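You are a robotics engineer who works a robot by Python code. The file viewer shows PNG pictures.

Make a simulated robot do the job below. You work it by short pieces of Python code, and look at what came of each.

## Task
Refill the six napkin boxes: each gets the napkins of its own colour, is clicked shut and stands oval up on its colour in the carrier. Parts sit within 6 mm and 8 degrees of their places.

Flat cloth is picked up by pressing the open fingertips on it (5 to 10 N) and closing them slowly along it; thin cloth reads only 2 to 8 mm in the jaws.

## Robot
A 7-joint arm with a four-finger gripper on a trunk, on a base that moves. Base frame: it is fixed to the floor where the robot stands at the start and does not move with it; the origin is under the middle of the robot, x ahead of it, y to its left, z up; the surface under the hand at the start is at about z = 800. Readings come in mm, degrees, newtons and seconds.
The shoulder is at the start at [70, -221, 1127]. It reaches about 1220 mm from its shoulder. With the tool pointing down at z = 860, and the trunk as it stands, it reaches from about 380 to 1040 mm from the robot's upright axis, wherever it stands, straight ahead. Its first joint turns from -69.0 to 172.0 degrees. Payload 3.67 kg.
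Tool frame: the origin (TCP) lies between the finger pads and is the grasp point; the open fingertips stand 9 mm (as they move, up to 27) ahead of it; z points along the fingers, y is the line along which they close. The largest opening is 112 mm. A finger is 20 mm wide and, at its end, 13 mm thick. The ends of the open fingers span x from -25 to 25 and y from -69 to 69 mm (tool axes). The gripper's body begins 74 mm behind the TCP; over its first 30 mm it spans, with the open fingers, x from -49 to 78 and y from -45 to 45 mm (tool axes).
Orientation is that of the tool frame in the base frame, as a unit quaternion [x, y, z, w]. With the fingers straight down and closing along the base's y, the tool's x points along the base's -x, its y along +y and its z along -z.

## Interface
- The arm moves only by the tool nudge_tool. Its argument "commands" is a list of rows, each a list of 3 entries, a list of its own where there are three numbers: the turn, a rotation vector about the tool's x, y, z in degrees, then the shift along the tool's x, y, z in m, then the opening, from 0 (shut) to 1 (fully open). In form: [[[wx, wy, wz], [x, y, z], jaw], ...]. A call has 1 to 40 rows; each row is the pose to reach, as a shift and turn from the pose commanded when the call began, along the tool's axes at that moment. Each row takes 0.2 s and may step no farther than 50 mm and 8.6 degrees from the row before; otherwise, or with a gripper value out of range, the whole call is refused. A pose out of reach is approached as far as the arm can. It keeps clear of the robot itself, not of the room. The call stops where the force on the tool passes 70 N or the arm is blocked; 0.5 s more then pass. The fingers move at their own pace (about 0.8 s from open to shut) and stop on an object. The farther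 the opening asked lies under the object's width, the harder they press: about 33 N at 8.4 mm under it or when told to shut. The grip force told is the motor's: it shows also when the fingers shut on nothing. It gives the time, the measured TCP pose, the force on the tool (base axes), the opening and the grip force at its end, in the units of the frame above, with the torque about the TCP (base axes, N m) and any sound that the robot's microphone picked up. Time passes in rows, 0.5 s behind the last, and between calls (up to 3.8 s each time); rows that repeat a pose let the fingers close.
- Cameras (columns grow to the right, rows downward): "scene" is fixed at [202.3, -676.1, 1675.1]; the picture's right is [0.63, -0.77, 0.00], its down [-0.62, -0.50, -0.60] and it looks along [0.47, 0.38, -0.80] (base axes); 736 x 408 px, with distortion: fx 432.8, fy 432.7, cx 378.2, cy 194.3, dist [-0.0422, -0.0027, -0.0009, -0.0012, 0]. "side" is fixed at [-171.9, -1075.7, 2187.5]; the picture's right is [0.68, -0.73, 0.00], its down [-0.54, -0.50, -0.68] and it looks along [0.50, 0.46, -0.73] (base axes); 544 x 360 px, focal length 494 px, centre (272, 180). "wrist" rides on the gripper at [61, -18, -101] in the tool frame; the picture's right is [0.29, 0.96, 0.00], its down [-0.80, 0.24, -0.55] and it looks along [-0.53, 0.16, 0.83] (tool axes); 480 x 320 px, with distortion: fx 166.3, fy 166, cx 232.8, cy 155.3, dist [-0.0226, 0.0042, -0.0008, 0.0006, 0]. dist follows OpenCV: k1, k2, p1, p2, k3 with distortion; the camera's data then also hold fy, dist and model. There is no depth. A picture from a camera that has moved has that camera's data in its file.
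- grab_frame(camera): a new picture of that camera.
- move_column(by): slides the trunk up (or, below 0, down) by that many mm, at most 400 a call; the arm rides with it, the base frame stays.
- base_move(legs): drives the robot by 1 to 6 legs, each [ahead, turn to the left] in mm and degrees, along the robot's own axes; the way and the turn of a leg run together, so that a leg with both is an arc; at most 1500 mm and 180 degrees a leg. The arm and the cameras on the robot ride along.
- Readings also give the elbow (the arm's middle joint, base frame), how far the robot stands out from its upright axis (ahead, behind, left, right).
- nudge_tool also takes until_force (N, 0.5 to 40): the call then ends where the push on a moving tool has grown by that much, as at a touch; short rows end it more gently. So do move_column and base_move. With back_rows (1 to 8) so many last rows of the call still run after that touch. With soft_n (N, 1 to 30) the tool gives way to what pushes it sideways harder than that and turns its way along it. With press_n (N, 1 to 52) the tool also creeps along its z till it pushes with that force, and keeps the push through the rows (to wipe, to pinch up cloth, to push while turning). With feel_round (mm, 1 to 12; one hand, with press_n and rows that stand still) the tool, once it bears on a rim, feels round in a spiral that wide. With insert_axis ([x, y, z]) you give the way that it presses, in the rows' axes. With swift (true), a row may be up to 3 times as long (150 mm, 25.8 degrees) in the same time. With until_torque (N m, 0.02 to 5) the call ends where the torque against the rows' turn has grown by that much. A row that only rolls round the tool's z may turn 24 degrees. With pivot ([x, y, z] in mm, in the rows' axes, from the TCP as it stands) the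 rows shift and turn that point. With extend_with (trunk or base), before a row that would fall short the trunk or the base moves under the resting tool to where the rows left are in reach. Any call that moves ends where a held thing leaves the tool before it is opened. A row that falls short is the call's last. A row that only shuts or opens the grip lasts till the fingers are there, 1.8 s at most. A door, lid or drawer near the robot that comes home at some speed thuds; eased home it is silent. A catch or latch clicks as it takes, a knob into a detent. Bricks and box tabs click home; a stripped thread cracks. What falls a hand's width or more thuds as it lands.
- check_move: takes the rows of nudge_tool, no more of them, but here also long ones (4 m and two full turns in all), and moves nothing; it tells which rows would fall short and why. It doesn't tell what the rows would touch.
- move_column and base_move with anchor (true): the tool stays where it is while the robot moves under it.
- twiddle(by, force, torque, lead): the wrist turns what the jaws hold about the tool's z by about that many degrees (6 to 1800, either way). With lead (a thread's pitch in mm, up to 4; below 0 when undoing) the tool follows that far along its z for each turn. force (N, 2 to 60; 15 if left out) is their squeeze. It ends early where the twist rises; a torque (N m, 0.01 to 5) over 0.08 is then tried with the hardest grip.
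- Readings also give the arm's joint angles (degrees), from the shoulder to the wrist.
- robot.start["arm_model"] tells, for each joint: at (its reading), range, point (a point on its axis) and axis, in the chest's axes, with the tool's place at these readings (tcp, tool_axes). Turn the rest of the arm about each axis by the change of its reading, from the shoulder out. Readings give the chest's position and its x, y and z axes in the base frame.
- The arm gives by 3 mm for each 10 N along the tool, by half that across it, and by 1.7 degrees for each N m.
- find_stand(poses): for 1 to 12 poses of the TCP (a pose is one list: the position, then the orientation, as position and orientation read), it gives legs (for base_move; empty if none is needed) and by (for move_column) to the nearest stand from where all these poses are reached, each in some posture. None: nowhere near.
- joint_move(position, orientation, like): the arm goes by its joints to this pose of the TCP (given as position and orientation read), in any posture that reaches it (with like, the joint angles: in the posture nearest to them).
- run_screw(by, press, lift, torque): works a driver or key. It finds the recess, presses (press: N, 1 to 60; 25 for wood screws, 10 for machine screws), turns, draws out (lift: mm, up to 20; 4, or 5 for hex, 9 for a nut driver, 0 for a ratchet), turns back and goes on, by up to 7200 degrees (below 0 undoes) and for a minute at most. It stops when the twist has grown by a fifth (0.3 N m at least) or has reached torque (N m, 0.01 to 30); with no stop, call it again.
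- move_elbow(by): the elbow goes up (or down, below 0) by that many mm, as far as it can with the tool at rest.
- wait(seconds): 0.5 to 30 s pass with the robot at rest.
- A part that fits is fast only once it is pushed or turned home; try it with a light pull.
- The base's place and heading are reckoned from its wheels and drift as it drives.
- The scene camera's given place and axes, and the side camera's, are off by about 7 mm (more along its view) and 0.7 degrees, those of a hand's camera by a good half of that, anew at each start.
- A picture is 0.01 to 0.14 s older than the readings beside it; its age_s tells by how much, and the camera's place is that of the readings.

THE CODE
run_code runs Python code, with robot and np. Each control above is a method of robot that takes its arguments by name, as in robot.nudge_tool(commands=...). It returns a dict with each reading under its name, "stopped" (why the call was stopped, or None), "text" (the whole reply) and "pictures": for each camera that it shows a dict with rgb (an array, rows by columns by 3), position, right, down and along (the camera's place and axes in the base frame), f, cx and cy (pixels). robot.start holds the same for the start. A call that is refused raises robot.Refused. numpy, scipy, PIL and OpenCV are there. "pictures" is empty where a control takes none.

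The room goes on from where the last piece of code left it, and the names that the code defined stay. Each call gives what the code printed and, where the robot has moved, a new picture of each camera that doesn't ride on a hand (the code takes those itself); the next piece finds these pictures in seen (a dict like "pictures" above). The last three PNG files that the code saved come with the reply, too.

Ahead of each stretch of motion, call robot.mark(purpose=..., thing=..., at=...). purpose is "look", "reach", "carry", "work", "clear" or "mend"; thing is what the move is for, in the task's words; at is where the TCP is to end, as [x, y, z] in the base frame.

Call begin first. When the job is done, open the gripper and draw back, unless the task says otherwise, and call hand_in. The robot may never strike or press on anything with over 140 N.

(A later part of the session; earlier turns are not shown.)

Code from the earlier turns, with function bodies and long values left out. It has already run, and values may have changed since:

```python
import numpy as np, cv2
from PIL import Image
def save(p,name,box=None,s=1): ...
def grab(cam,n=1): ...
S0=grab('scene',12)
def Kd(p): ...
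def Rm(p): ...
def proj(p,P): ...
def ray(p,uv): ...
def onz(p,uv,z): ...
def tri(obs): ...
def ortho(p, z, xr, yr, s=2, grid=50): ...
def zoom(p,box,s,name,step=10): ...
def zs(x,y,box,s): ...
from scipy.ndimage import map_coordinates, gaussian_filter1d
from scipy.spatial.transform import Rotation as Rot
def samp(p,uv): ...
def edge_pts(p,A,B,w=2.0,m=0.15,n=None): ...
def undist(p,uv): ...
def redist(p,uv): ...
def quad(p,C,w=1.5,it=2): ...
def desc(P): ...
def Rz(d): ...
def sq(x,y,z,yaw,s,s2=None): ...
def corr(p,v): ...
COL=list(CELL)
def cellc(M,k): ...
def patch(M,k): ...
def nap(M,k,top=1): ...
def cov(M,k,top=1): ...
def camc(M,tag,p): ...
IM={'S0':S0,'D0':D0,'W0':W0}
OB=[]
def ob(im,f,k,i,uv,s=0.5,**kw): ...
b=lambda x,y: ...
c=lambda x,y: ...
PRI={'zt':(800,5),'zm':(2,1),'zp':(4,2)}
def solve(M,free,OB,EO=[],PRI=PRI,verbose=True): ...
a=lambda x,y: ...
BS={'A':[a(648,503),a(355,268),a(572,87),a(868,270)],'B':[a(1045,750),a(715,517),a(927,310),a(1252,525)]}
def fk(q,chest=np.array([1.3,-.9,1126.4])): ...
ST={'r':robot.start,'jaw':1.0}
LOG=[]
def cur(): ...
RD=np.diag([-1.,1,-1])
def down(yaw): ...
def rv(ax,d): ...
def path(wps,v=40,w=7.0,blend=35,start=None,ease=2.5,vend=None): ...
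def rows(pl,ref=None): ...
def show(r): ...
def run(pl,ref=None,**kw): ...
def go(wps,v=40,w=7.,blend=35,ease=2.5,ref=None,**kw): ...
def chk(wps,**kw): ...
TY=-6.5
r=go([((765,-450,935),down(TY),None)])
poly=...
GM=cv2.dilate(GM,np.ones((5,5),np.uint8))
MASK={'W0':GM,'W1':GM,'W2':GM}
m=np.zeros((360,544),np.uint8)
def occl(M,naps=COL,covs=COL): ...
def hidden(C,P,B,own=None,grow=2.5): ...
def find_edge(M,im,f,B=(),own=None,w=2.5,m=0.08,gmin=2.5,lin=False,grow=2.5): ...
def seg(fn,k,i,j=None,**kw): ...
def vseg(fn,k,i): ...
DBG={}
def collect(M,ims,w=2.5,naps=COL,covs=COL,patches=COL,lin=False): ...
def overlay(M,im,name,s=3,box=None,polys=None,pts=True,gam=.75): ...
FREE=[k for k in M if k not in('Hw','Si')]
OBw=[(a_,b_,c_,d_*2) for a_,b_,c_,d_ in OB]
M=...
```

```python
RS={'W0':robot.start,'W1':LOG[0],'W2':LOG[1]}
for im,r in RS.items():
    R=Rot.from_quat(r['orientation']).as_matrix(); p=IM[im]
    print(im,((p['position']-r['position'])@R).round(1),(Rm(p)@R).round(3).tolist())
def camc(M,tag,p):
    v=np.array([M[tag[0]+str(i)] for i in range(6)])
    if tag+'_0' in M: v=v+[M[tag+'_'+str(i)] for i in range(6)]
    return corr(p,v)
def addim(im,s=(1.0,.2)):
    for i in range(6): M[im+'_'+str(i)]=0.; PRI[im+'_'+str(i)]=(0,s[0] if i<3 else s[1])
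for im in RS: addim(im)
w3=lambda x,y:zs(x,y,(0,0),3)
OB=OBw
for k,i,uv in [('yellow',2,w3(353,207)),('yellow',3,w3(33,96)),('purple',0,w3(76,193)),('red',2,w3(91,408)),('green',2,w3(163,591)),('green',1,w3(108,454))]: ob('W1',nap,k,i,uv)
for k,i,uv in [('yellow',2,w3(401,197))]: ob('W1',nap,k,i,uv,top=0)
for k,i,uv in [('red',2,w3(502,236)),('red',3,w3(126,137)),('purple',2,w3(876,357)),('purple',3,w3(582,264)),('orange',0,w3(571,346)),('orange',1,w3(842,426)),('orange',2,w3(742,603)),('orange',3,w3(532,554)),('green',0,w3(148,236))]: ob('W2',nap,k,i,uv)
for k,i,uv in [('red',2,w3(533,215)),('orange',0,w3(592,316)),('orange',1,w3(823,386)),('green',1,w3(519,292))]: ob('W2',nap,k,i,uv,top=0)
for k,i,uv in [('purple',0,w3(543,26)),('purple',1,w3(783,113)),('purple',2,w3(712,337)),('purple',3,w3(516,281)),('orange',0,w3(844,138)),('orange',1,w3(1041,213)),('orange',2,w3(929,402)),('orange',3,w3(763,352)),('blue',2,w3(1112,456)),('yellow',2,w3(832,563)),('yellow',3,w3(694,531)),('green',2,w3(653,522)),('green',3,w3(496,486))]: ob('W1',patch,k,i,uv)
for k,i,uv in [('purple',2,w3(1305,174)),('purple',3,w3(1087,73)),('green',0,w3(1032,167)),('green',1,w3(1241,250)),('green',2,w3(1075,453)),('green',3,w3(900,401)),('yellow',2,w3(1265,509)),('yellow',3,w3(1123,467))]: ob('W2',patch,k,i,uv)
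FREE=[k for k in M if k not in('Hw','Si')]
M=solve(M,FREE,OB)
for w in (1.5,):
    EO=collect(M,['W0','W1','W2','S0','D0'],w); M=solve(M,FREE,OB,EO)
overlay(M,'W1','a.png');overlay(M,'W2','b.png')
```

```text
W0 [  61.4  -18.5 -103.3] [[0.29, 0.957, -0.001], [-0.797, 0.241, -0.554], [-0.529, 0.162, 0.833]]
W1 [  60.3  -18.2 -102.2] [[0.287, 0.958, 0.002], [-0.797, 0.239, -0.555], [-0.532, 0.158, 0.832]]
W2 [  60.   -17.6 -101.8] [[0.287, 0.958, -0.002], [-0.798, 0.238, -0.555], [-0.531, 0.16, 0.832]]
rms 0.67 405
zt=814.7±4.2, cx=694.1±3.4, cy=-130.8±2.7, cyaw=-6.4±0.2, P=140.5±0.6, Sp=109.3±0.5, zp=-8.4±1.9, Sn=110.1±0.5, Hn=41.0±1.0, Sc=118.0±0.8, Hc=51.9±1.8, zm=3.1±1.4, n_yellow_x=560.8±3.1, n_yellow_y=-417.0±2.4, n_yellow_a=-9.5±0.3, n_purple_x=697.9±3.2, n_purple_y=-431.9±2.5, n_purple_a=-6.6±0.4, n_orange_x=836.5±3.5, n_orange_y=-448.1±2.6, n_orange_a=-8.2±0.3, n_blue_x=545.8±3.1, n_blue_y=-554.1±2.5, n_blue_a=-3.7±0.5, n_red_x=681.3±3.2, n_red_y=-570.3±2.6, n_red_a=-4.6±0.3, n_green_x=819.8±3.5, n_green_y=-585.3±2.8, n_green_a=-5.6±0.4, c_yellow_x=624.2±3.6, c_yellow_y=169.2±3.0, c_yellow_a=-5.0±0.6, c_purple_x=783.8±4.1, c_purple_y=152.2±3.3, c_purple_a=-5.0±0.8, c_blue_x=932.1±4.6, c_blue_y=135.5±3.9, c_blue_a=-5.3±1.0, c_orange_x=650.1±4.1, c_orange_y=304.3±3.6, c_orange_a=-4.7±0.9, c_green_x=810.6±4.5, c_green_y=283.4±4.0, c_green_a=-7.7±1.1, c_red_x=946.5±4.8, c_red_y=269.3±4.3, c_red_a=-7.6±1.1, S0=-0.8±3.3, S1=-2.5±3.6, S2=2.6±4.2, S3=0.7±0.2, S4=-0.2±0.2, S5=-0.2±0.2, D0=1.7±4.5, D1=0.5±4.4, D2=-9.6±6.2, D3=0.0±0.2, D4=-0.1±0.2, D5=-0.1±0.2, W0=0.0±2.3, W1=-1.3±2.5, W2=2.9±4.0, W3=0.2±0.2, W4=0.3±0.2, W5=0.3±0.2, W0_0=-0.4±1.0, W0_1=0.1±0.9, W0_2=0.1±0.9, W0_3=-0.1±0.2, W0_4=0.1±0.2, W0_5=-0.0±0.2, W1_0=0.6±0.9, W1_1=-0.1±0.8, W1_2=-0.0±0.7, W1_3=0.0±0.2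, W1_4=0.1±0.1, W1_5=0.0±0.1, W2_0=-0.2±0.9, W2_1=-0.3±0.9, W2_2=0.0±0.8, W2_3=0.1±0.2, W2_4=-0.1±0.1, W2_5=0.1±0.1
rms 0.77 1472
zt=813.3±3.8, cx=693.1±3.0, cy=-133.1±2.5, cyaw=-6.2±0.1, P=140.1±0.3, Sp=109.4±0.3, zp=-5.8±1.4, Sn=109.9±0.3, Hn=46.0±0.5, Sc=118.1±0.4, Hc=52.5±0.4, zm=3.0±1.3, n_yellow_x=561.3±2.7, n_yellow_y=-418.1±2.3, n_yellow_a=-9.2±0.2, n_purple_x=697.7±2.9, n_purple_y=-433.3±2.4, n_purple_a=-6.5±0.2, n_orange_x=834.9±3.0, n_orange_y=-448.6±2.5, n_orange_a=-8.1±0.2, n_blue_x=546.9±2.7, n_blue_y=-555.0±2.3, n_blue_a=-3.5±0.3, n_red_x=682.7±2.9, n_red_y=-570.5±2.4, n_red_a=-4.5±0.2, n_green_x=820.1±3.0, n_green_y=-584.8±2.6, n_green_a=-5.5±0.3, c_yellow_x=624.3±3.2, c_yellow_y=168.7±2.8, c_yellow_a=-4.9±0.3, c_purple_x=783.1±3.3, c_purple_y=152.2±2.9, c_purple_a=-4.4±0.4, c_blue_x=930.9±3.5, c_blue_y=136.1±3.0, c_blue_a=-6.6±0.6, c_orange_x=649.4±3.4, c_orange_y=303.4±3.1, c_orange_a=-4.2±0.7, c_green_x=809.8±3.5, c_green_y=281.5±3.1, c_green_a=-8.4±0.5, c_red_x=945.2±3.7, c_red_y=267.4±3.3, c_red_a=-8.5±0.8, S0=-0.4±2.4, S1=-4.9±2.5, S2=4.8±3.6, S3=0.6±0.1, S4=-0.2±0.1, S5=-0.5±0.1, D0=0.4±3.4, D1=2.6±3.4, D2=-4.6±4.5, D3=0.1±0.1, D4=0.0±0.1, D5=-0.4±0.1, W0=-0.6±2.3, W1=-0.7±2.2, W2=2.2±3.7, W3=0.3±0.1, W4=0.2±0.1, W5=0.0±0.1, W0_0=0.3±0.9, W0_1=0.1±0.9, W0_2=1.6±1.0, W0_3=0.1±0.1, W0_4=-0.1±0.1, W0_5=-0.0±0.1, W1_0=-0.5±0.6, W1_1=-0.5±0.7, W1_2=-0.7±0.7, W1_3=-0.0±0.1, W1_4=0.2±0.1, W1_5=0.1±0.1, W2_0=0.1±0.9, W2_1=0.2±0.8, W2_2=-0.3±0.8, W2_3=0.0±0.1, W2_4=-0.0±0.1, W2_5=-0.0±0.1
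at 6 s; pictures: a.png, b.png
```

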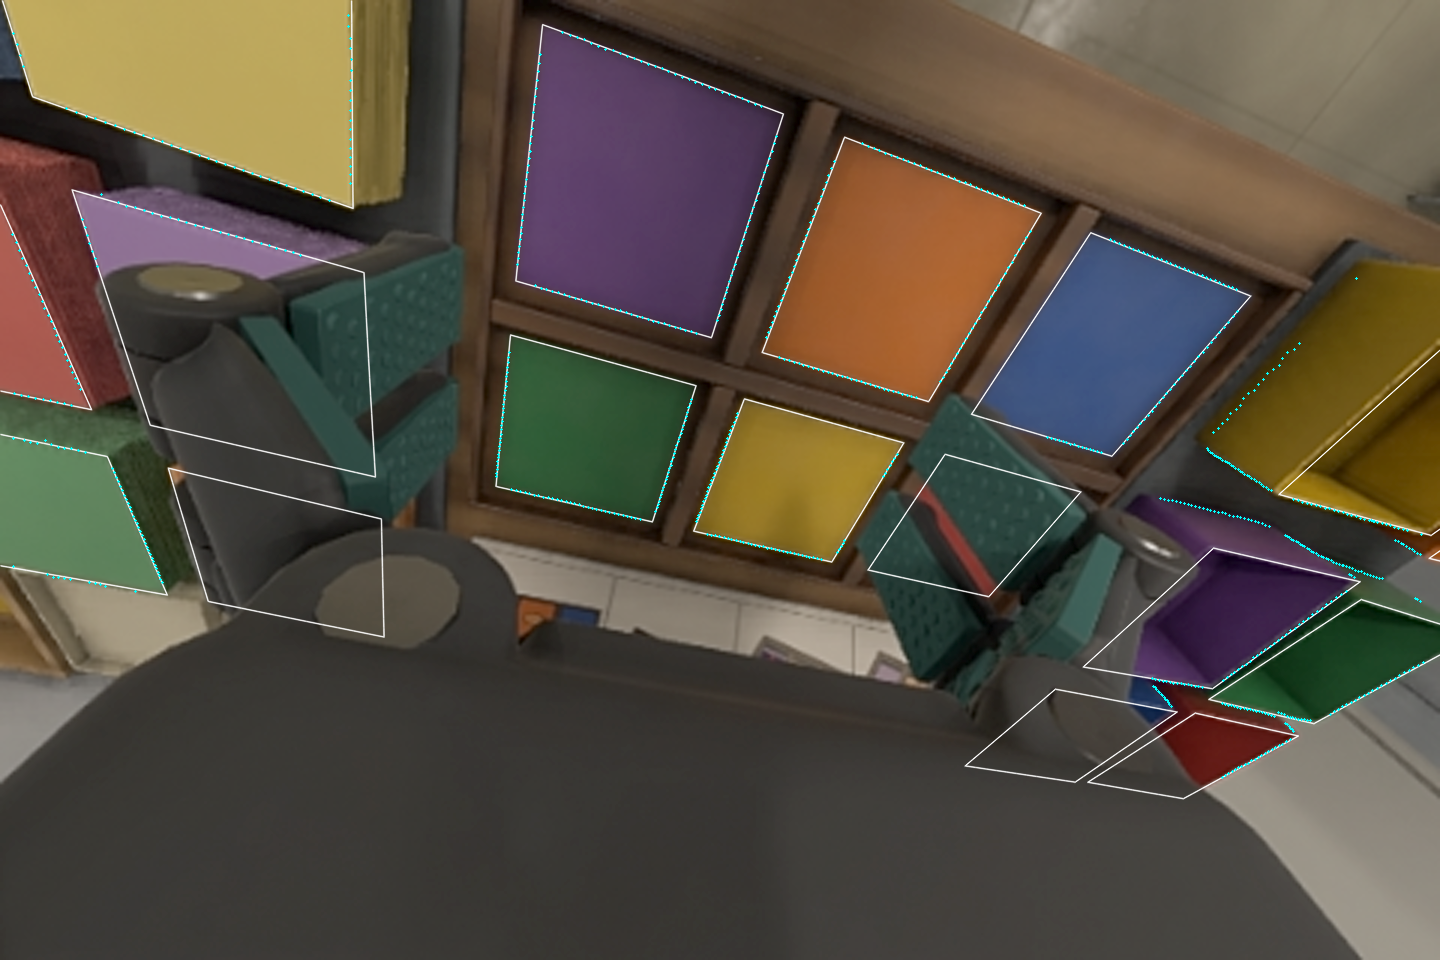

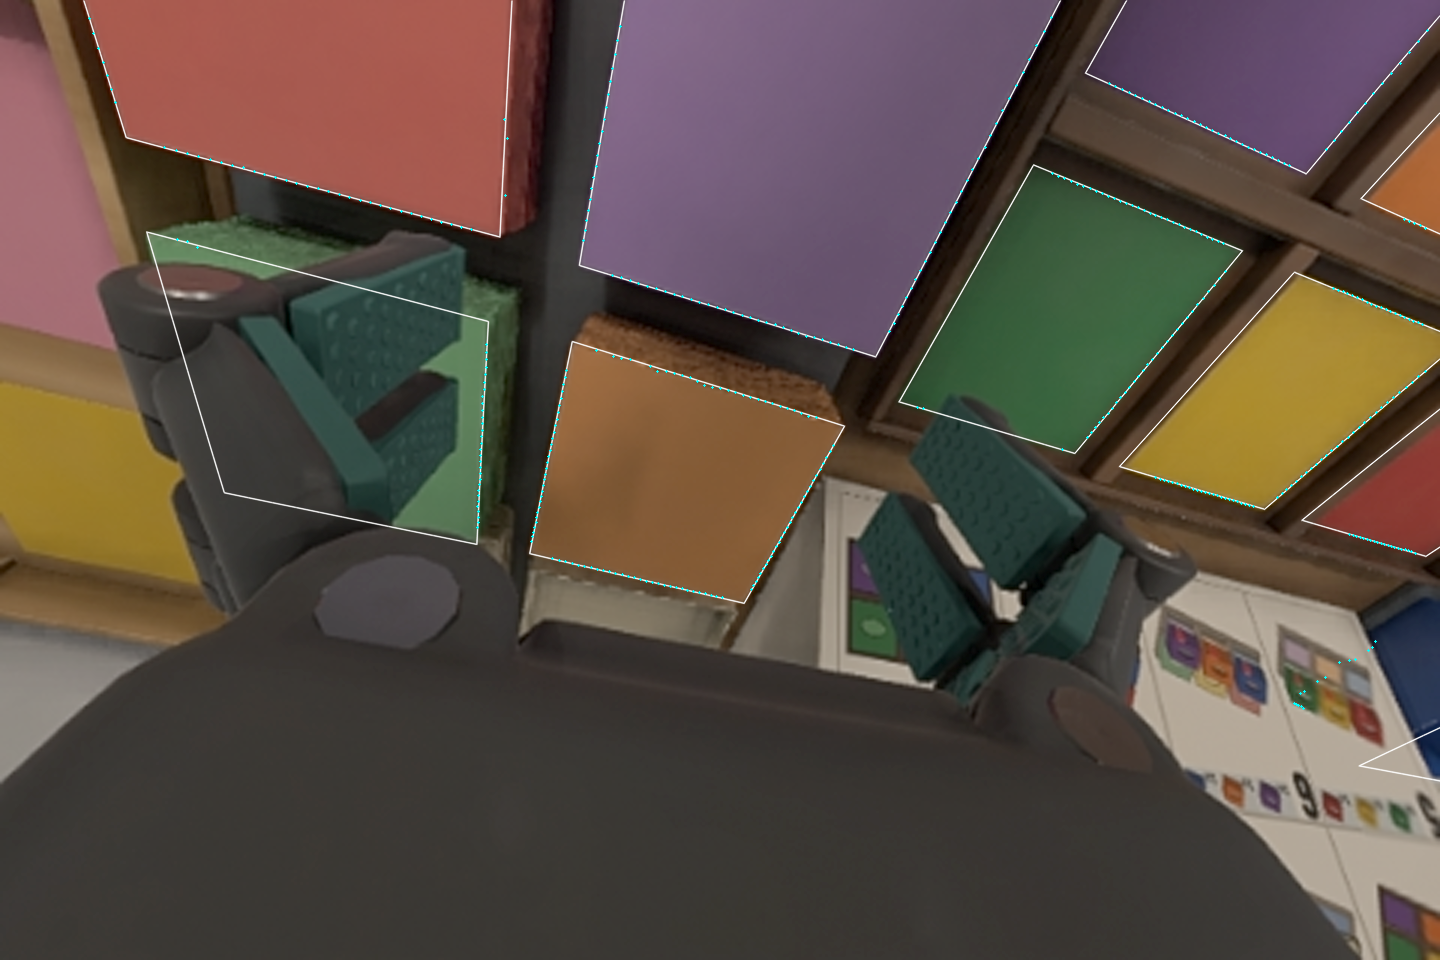

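```python
M['zn']=15.; M['zt']=803.; M['zp']=4.; M['zm']=2.; M['Hn']=40.; M['Hc']=57
def nap(M,k,top=1): return sq(M['n_'+k+'_x'],M['n_'+k+'_y'],M['zt']+M['zn']+top*M['Hn'],M['n_'+k+'_a'],M['Sn'])
OB2=[]
for im,f,uv,s in OB:
    fn,k,i,kw=f.__defaults__
    if fn.__name__=='nap': fn=nap
    OB2.append((im,(lambda M,f=fn,k=k,i=i,kw=kw:f(M,k,**kw)[i]),uv,s))
OB=OB2
def occl(M,naps=COL,covs=COL):
    B=[]
    for k in naps: B.append((np.array([M['n_'+k+'_x'],M['n_'+k+'_y'],M['zt']+M['zn']+M['Hn']/2]),M['n_'+k+'_a'],np.array([M['Sn'],M['Sn'],M['Hn']])/2,'n_'+k))
    for k in covs: B.append((np.array([M['c_'+k+'_x'],M['c_'+k+'_y'],M['zt']+M['zm']+M['Hc']/2]),M['c_'+k+'_a'],np.array([M['Sc'],M['Sc'],M['Hc']])/2,'c_'+k))
    c=np.array([M['cx'],M['cy'],M['zt']+M['Hw']/2]); R=Rz(M['cyaw']); t=(M['P']-M['Si'])/2; P=M['P']
    for i,tt in ((-P+t/2,t/2),(0,t),(P-t/2,t/2)): B.append((c+R@[i,0,0],M['cyaw'],np.array([tt,1.5*P,M['Hw']/2]),'wall'))
    for j,tt in ((-1.5*P+t/2,t/2),(-.5*P,t),(.5*P,t),(1.5*P-t/2,t/2)): B.append((c+R@[0,j,0],M['cyaw'],np.array([P,tt,M['Hw']/2]),'wall'))
    B.append((np.array([940,-166,900.]),-6.3,np.array([60,210,100.]),'card'))
    return B
FREE=[k for k in M if k not in('Hw','Si')]
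PRI['zp']=(4,4)
M=solve(M,FREE,OB,verbose=False)
for w in (2,1.5):
    EO=collect(M,['W0','W1','W2','S0','D0'],w); M=solve(M,FREE,OB,EO,verbose=w<2)
def bright(p,box,s,name,g=.45):
    im=cv2.resize(p['rgb'][box[1]:box[3],box[0]:box[2]],None,fx=s,fy=s,interpolation=cv2.INTER_CUBIC)
    Image.fromarray((255*(im/255.)**g).astype(np.uint8)).save(name)
bright(IM['W1'],(0,0,200,150),7,'a.png'); bright(IM['W2'],(40,0,320,220),5,'b.png'); bright(S0,(345,140,600,370),5,'c.png')
```

```text
rms 0.61 1556
zt=806.2±3.4, cx=692.8±2.9, cy=-133.6±2.5, cyaw=-6.2±0.1, P=140.0±0.3, Sp=109.4±0.3, zp=2.1±1.0, Sn=109.7±0.3, Hn=38.8±0.8, Sc=118.0±0.4, Hc=58.5±0.4, zm=2.2±1.0, n_yellow_x=561.2±2.6, n_yellow_y=-418.6±2.3, n_yellow_a=-9.2±0.2, n_purple_x=697.2±2.7, n_purple_y=-433.9±2.4, n_purple_a=-6.4±0.2, n_orange_x=834.3±2.9, n_orange_y=-449.0±2.5, n_orange_a=-8.1±0.2, n_blue_x=546.9±2.6, n_blue_y=-555.2±2.3, n_blue_a=-3.5±0.3, n_red_x=682.4±2.7, n_red_y=-570.5±2.4, n_red_a=-4.4±0.2, n_green_x=819.6±2.9, n_green_y=-584.8±2.6, n_green_a=-5.3±0.3, c_yellow_x=625.6±3.1, c_yellow_y=170.1±2.8, c_yellow_a=-5.3±0.3, c_purple_x=785.7±3.2, c_purple_y=154.2±2.9, c_purple_a=-4.0±0.4, c_blue_x=933.9±3.4, c_blue_y=138.0±3.0, c_blue_a=-4.7±0.6, c_orange_x=651.4±3.3, c_orange_y=305.6±3.1, c_orange_a=-4.6±0.7, c_green_x=811.9±3.4, c_green_y=283.8±3.1, c_green_a=-8.3±0.5, c_red_x=946.9±3.6, c_red_y=268.7±3.3, c_red_a=-8.1±0.8, S0=-1.1±2.4, S1=-5.7±2.5, S2=5.4±3.4, S3=0.5±0.1, S4=-0.1±0.1, S5=-0.5±0.1, D0=-1.0±3.3, D1=3.1±3.4, D2=-2.2±4.3, D3=0.1±0.1, D4=0.1±0.1, D5=-0.5±0.1, W0=-0.8±2.3, W1=-0.2±2.2, W2=1.2±3.4, W3=0.4±0.1, W4=0.2±0.1, W5=-0.0±0.1, W0_0=0.4±0.9, W0_1=-0.4±0.9, W0_2=1.0±0.9, W0_3=0.1±0.1, W0_4=-0.1±0.1, W0_5=-0.0±0.1, W1_0=-0.5±0.6, W1_1=0.6±0.7, W1_2=-0.3±0.7, W1_3=0.2±0.1, W1_4=0.2±0.1, W1_5=0.1±0.1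, W2_0=-0.1±0.8, W2_1=-0.2±0.8, W2_2=-0.5±0.7, W2_3=-0.1±0.1, W2_4=0.0±0.1, W2_5=-0.1±0.1, zn=18.8±1.4
at 6 s; pictures: a.png, b.png, c.png
```

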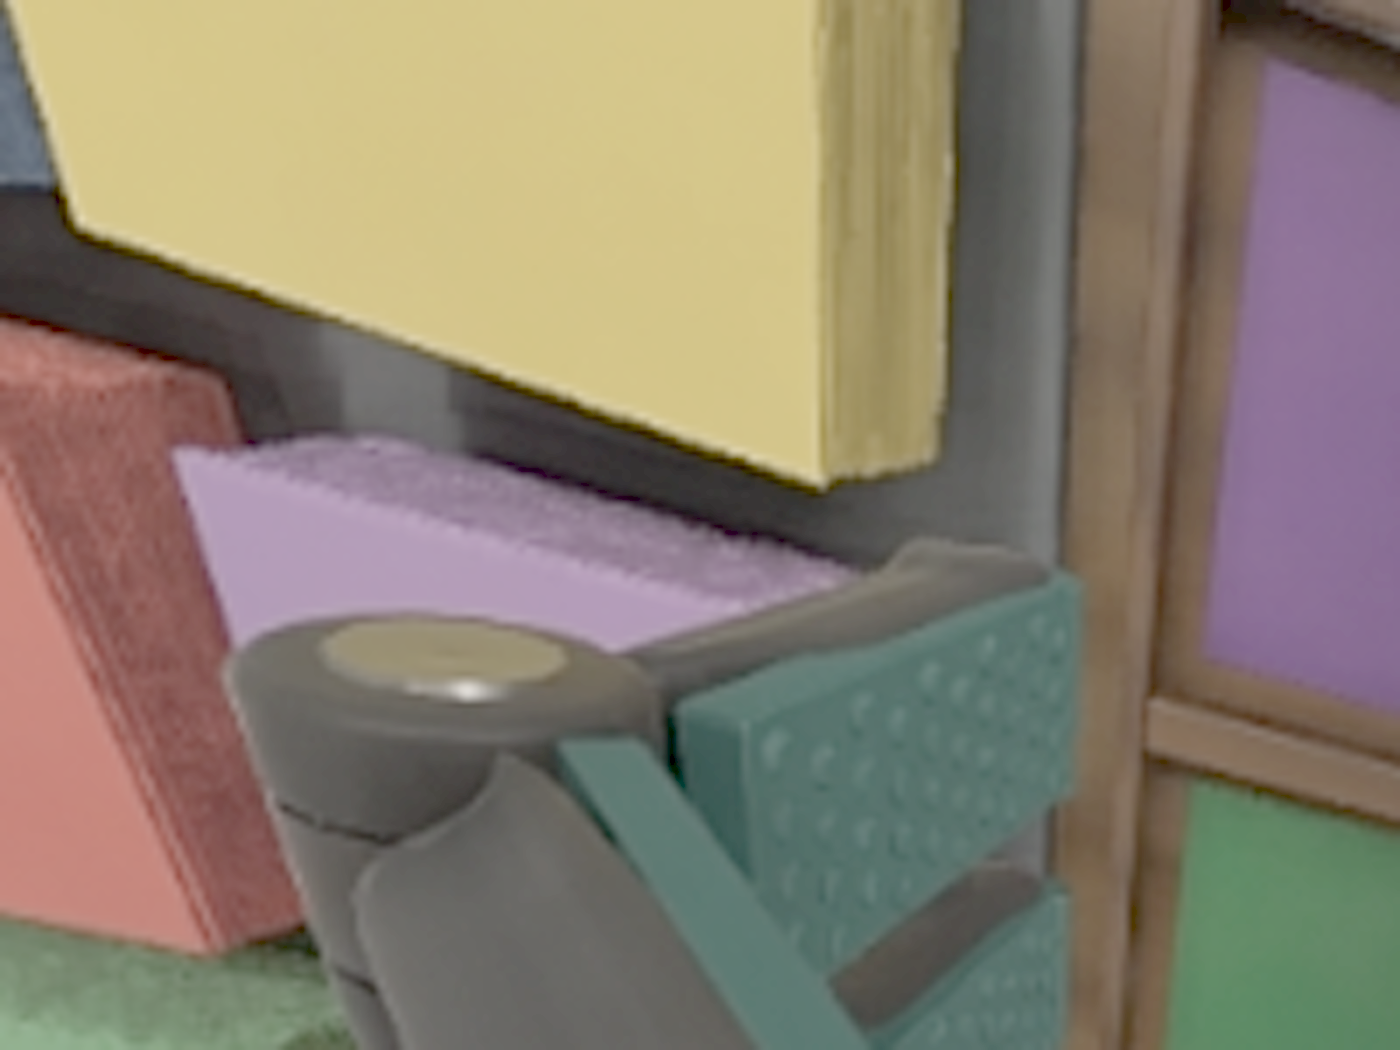

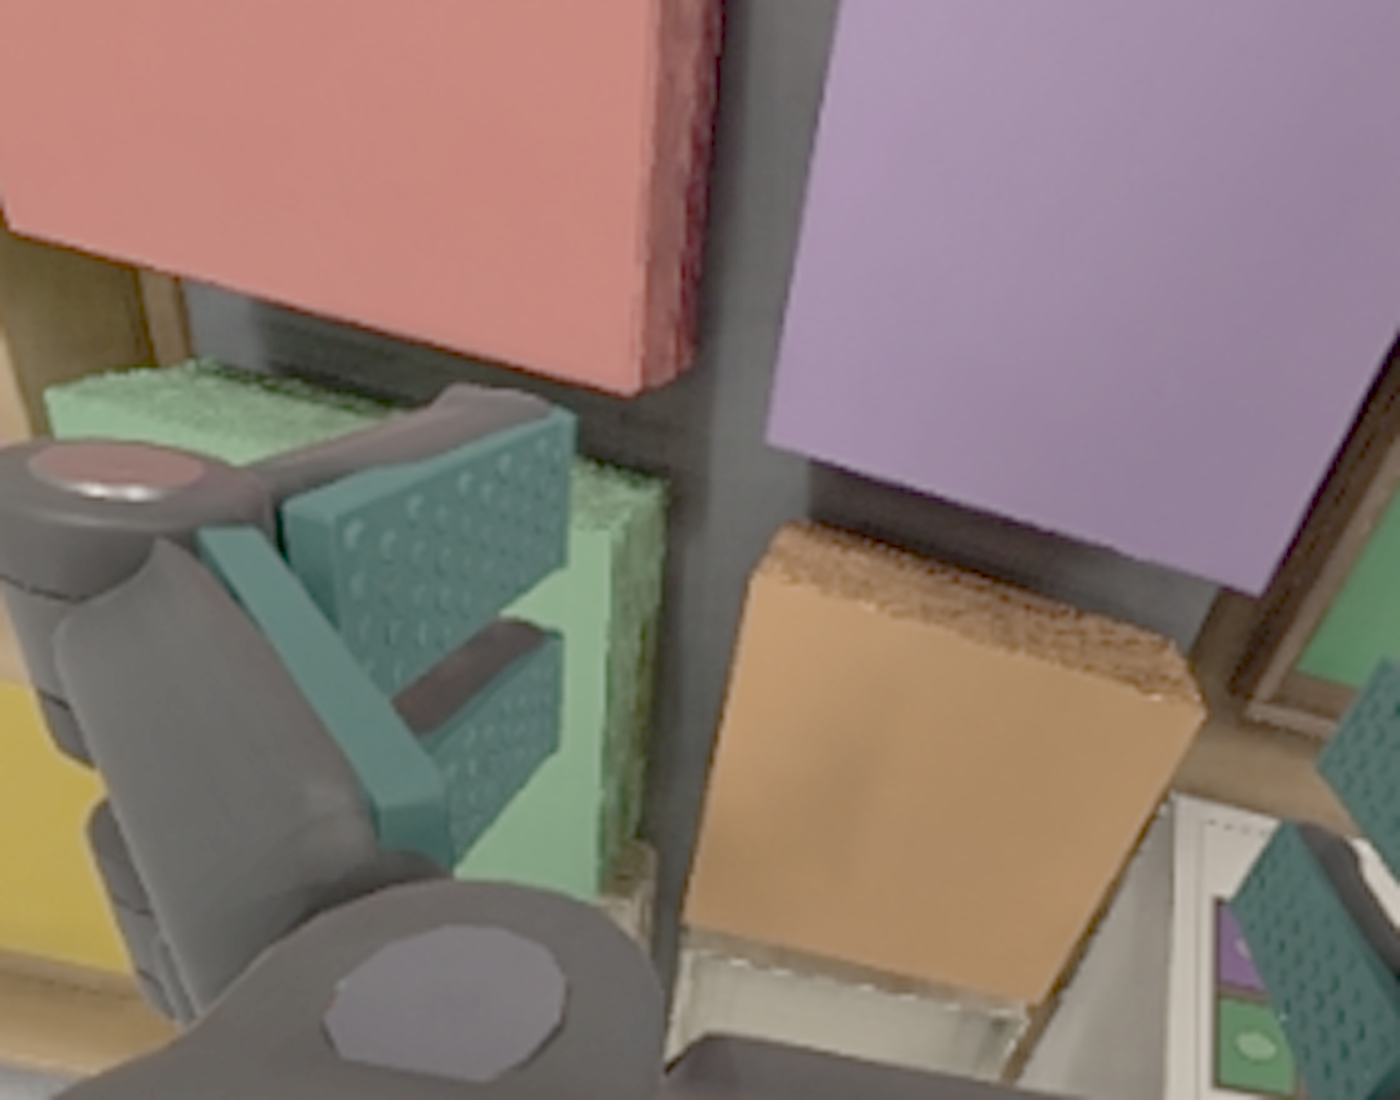

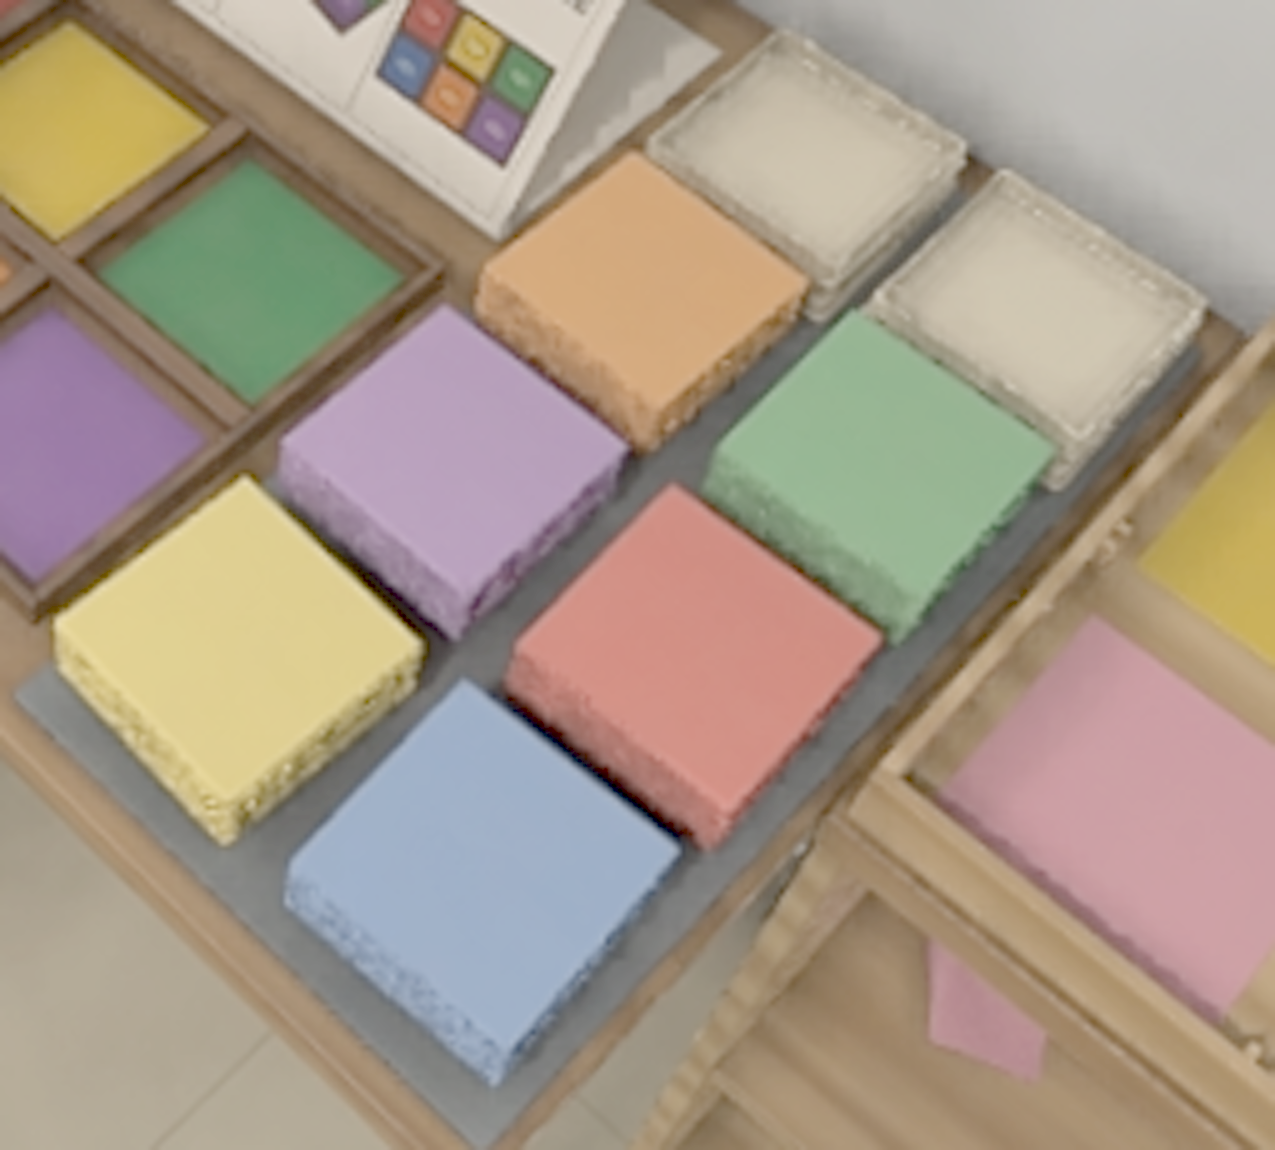

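```python
TY=-6.2
robot.mark(purpose='reach',thing='base of a napkin box',at=[950,-598,860])
r=go([((945,-596,910),down(TY),None)])
print(r['joint angles'],r['elbow'])
IM['W3']=grab('wrist',8); IM['S3']=grab('scene',4); MASK['W3']=GM; addim('W3')
save(IM['W3'],'w.png',None,3)
zoom(IM['W3'],(140,10,340,210),6,'a.png')
```

```text
t 8.0 p [ 946.  -597.2  910.1] z [ 0.004  0.006 -1.   ] yaw -6.2 F [0.4, 0.0, -0.3] T [0.05, 0.01, -0.02] w 111.9 g 0.0 stop: None
    {"joints allow a turn about the tool's z of": [200.0, -170.0]}
[113.1, 31.1, 15.8, 45.1, -28.1, -69.3, -6.0] [498.4, -480.9, 1270.6]
at 8 s; pictures: scene, side, w.png, a.png
```

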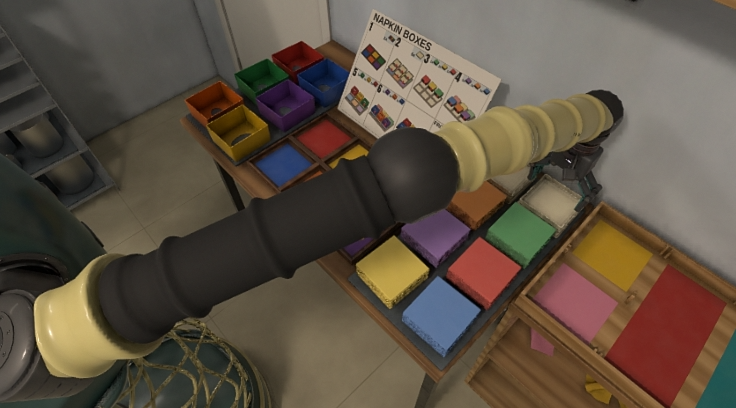

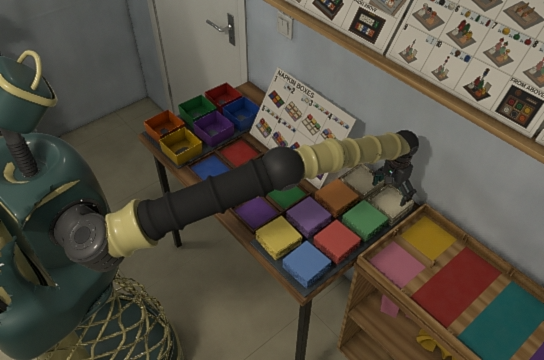

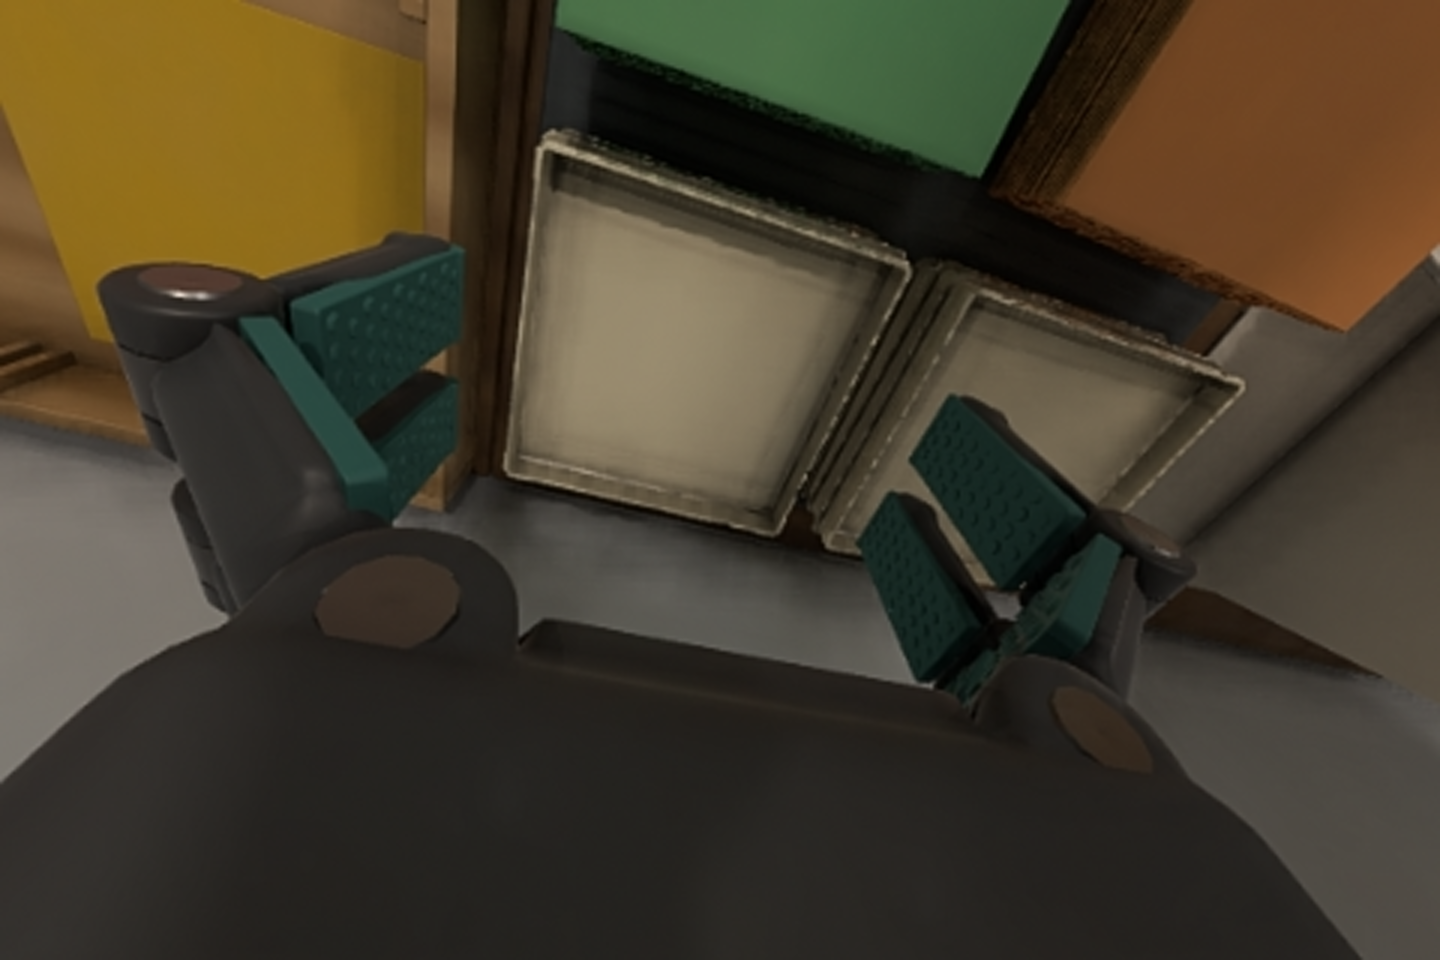

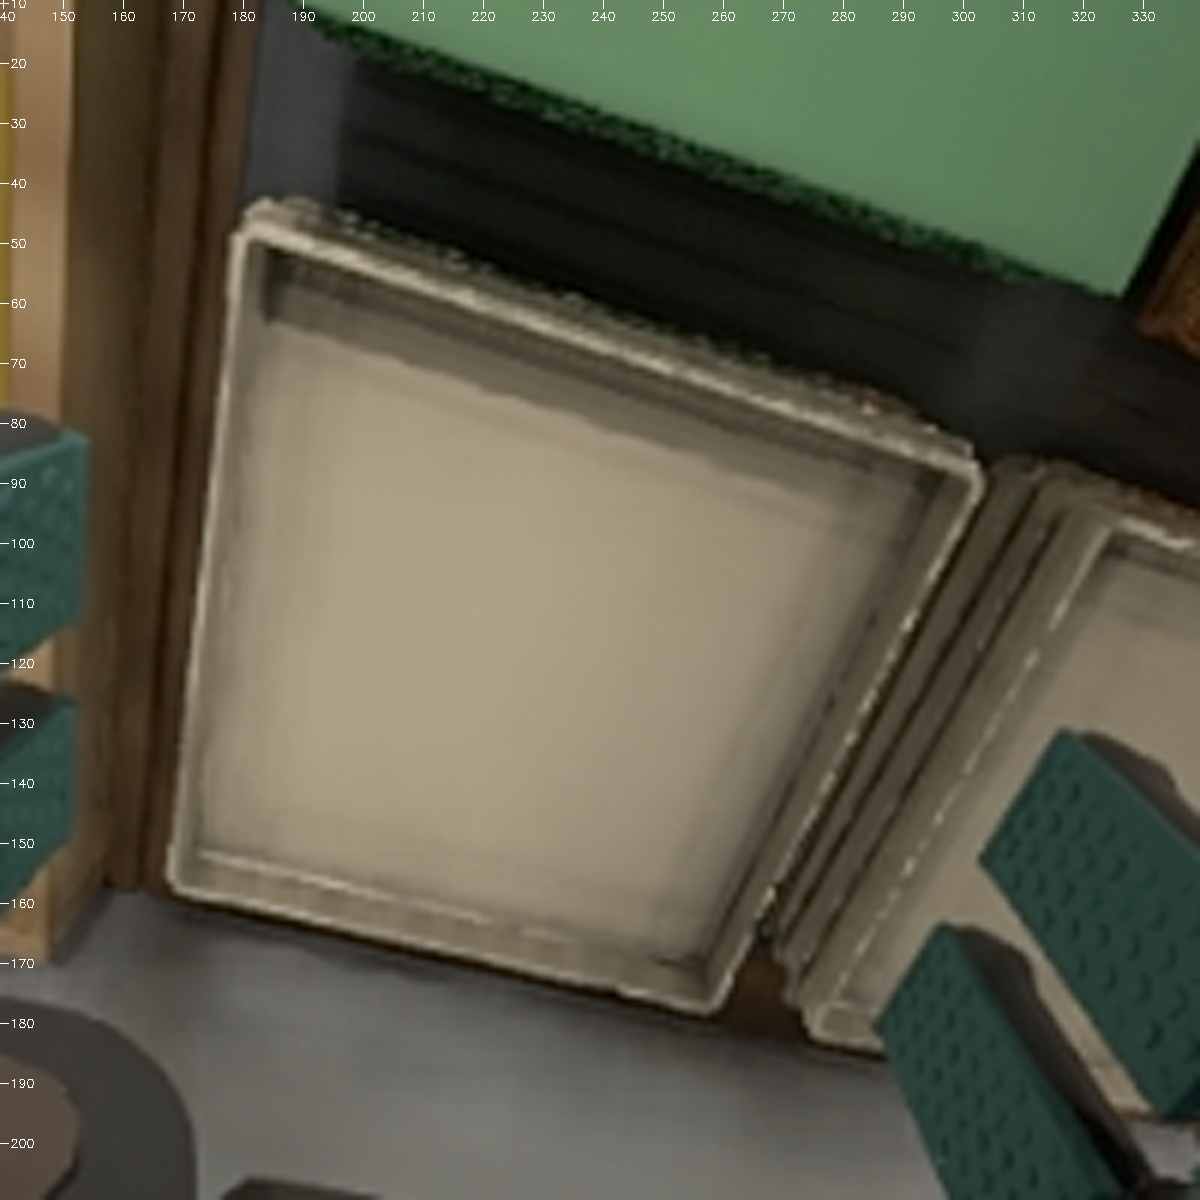

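```python
M.update(Sb=114.,zb=42.,b_A_x=968.,b_A_y=-463.,b_A_a=-6.,b_B_x=953.,b_B_y=-599.,b_B_a=-6.)
def bas(M,k,top=1,dz=0,ds=0): return sq(M['b_'+k+'_x'],M['b_'+k+'_y'],M['zt']+M['zb']+dz,M['b_'+k+'_a'],M['Sb']+ds)
z6=lambda x,y:zs(x,y,(140,10),6)
for k in BS:
    for i in range(4): ob('S0',bas,k,i,BS[k][i],1.0)
for k,i,uv in [('B',0,z6(233,228)),('B',1,z6(990,470)),('B',2,z6(718,1020)),('B',3,z6(165,890)),('A',0,z6(1100,512)),('A',1,w3(1250,380)),('A',3,z6(805,1036))]: ob('W3',bas,k,i,uv,1.0)
for k,i,uv in [('green',2,w3(982,178)),('green',3,w3(555,27)),('orange',3,w3(1062,202)),('orange',2,w3(1346,331))]: ob('W3',nap,k,i,uv,1.0)
FREE=[k for k in M if k not in('Hw','Si')]
M=solve(M,FREE,OB,EO,verbose=False)
EO=collect(M,['W0','W1','W2','W3','S0','D0'],1.5); M=solve(M,FREE,OB,EO)
overlay(M,'W3','a.png',6,(160,20,430,200),[bas(M,'A'),bas(M,'B'),bas(M,'B',dz=-8,ds=-4)])
W3c=camc(M,'W',IM['W3']); W3c=camc(M,'W3',IM['W3'])
Image.fromarray(ortho(W3c,M['zt']+M['zb'],(880,1030),(-680,-390),5,10)).save('b.png')
bright(IM['W3'],(165,30,330,190),8,'c.png',.7)
```

```text
rms 0.61 1641
zt=807.3±3.3, cx=692.0±2.8, cy=-134.1±2.5, cyaw=-6.2±0.1, P=139.7±0.3, Sp=109.2±0.2, zp=2.1±1.0, Sn=109.4±0.2, Hn=38.8±0.8, Sc=117.8±0.3, Hc=58.4±0.4, zm=2.2±1.0, n_yellow_x=560.6±2.6, n_yellow_y=-418.5±2.3, n_yellow_a=-9.2±0.2, n_purple_x=696.3±2.7, n_purple_y=-433.7±2.4, n_purple_a=-6.5±0.2, n_orange_x=833.0±2.8, n_orange_y=-448.9±2.5, n_orange_a=-8.0±0.2, n_blue_x=546.3±2.6, n_blue_y=-554.8±2.3, n_blue_a=-3.5±0.3, n_red_x=681.5±2.6, n_red_y=-570.0±2.4, n_red_a=-4.4±0.2, n_green_x=818.4±2.7, n_green_y=-584.4±2.5, n_green_a=-5.4±0.2, c_yellow_x=625.0±2.9, c_yellow_y=169.0±2.7, c_yellow_a=-5.3±0.2, c_purple_x=784.8±3.0, c_purple_y=153.1±2.8, c_purple_a=-4.0±0.4, c_blue_x=932.7±3.2, c_blue_y=136.9±2.9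, c_blue_a=-4.7±0.6, c_orange_x=650.8±3.1, c_orange_y=304.3±3.0, c_orange_a=-4.6±0.7, c_green_x=811.0±3.2, c_green_y=282.5±3.0, c_green_a=-8.3±0.5, c_red_x=945.7±3.3, c_red_y=267.3±3.1, c_red_a=-8.1±0.8, S0=-1.6±2.4, S1=-5.6±2.5, S2=6.3±3.3, S3=0.5±0.1, S4=-0.1±0.1, S5=-0.5±0.1, D0=-1.8±3.3, D1=3.1±3.4, D2=0.2±3.9, D3=0.1±0.1, D4=0.1±0.1, D5=-0.5±0.1, W0=-1.1±2.3, W1=-0.3±2.2, W2=0.5±3.3, W3=0.4±0.1, W4=0.2±0.1, W5=0.1±0.1, W0_0=0.1±0.9, W0_1=-0.5±0.9, W0_2=1.1±0.9, W0_3=0.1±0.1, W0_4=-0.0±0.1, W0_5=-0.1±0.1, W1_0=-0.2±0.6, W1_1=0.5±0.6, W1_2=-0.4±0.6, W1_3=0.2±0.1, W1_4=0.2±0.1, W1_5=0.0±0.1, W2_0=0.6±0.7, W2_1=-0.6±0.6, W2_2=-0.7±0.6, W2_3=-0.1±0.1, W2_4=0.0±0.1, W2_5=-0.1±0.1, zn=18.8±1.4, W3_0=-0.7±0.9, W3_1=0.6±0.8, W3_2=0.2±0.8, W3_3=-0.0±0.2, W3_4=-0.1±0.1, W3_5=0.2±0.1, Sb=117.2±1.2, zb=40.4±1.9, b_A_x=970.1±3.1, b_A_y=-462.7±2.9, b_A_a=-5.8±0.5, b_B_x=955.9±3.0, b_B_y=-599.8±2.6, b_B_a=-6.0±0.4
at 8 s; pictures: a.png, b.png, c.png
```

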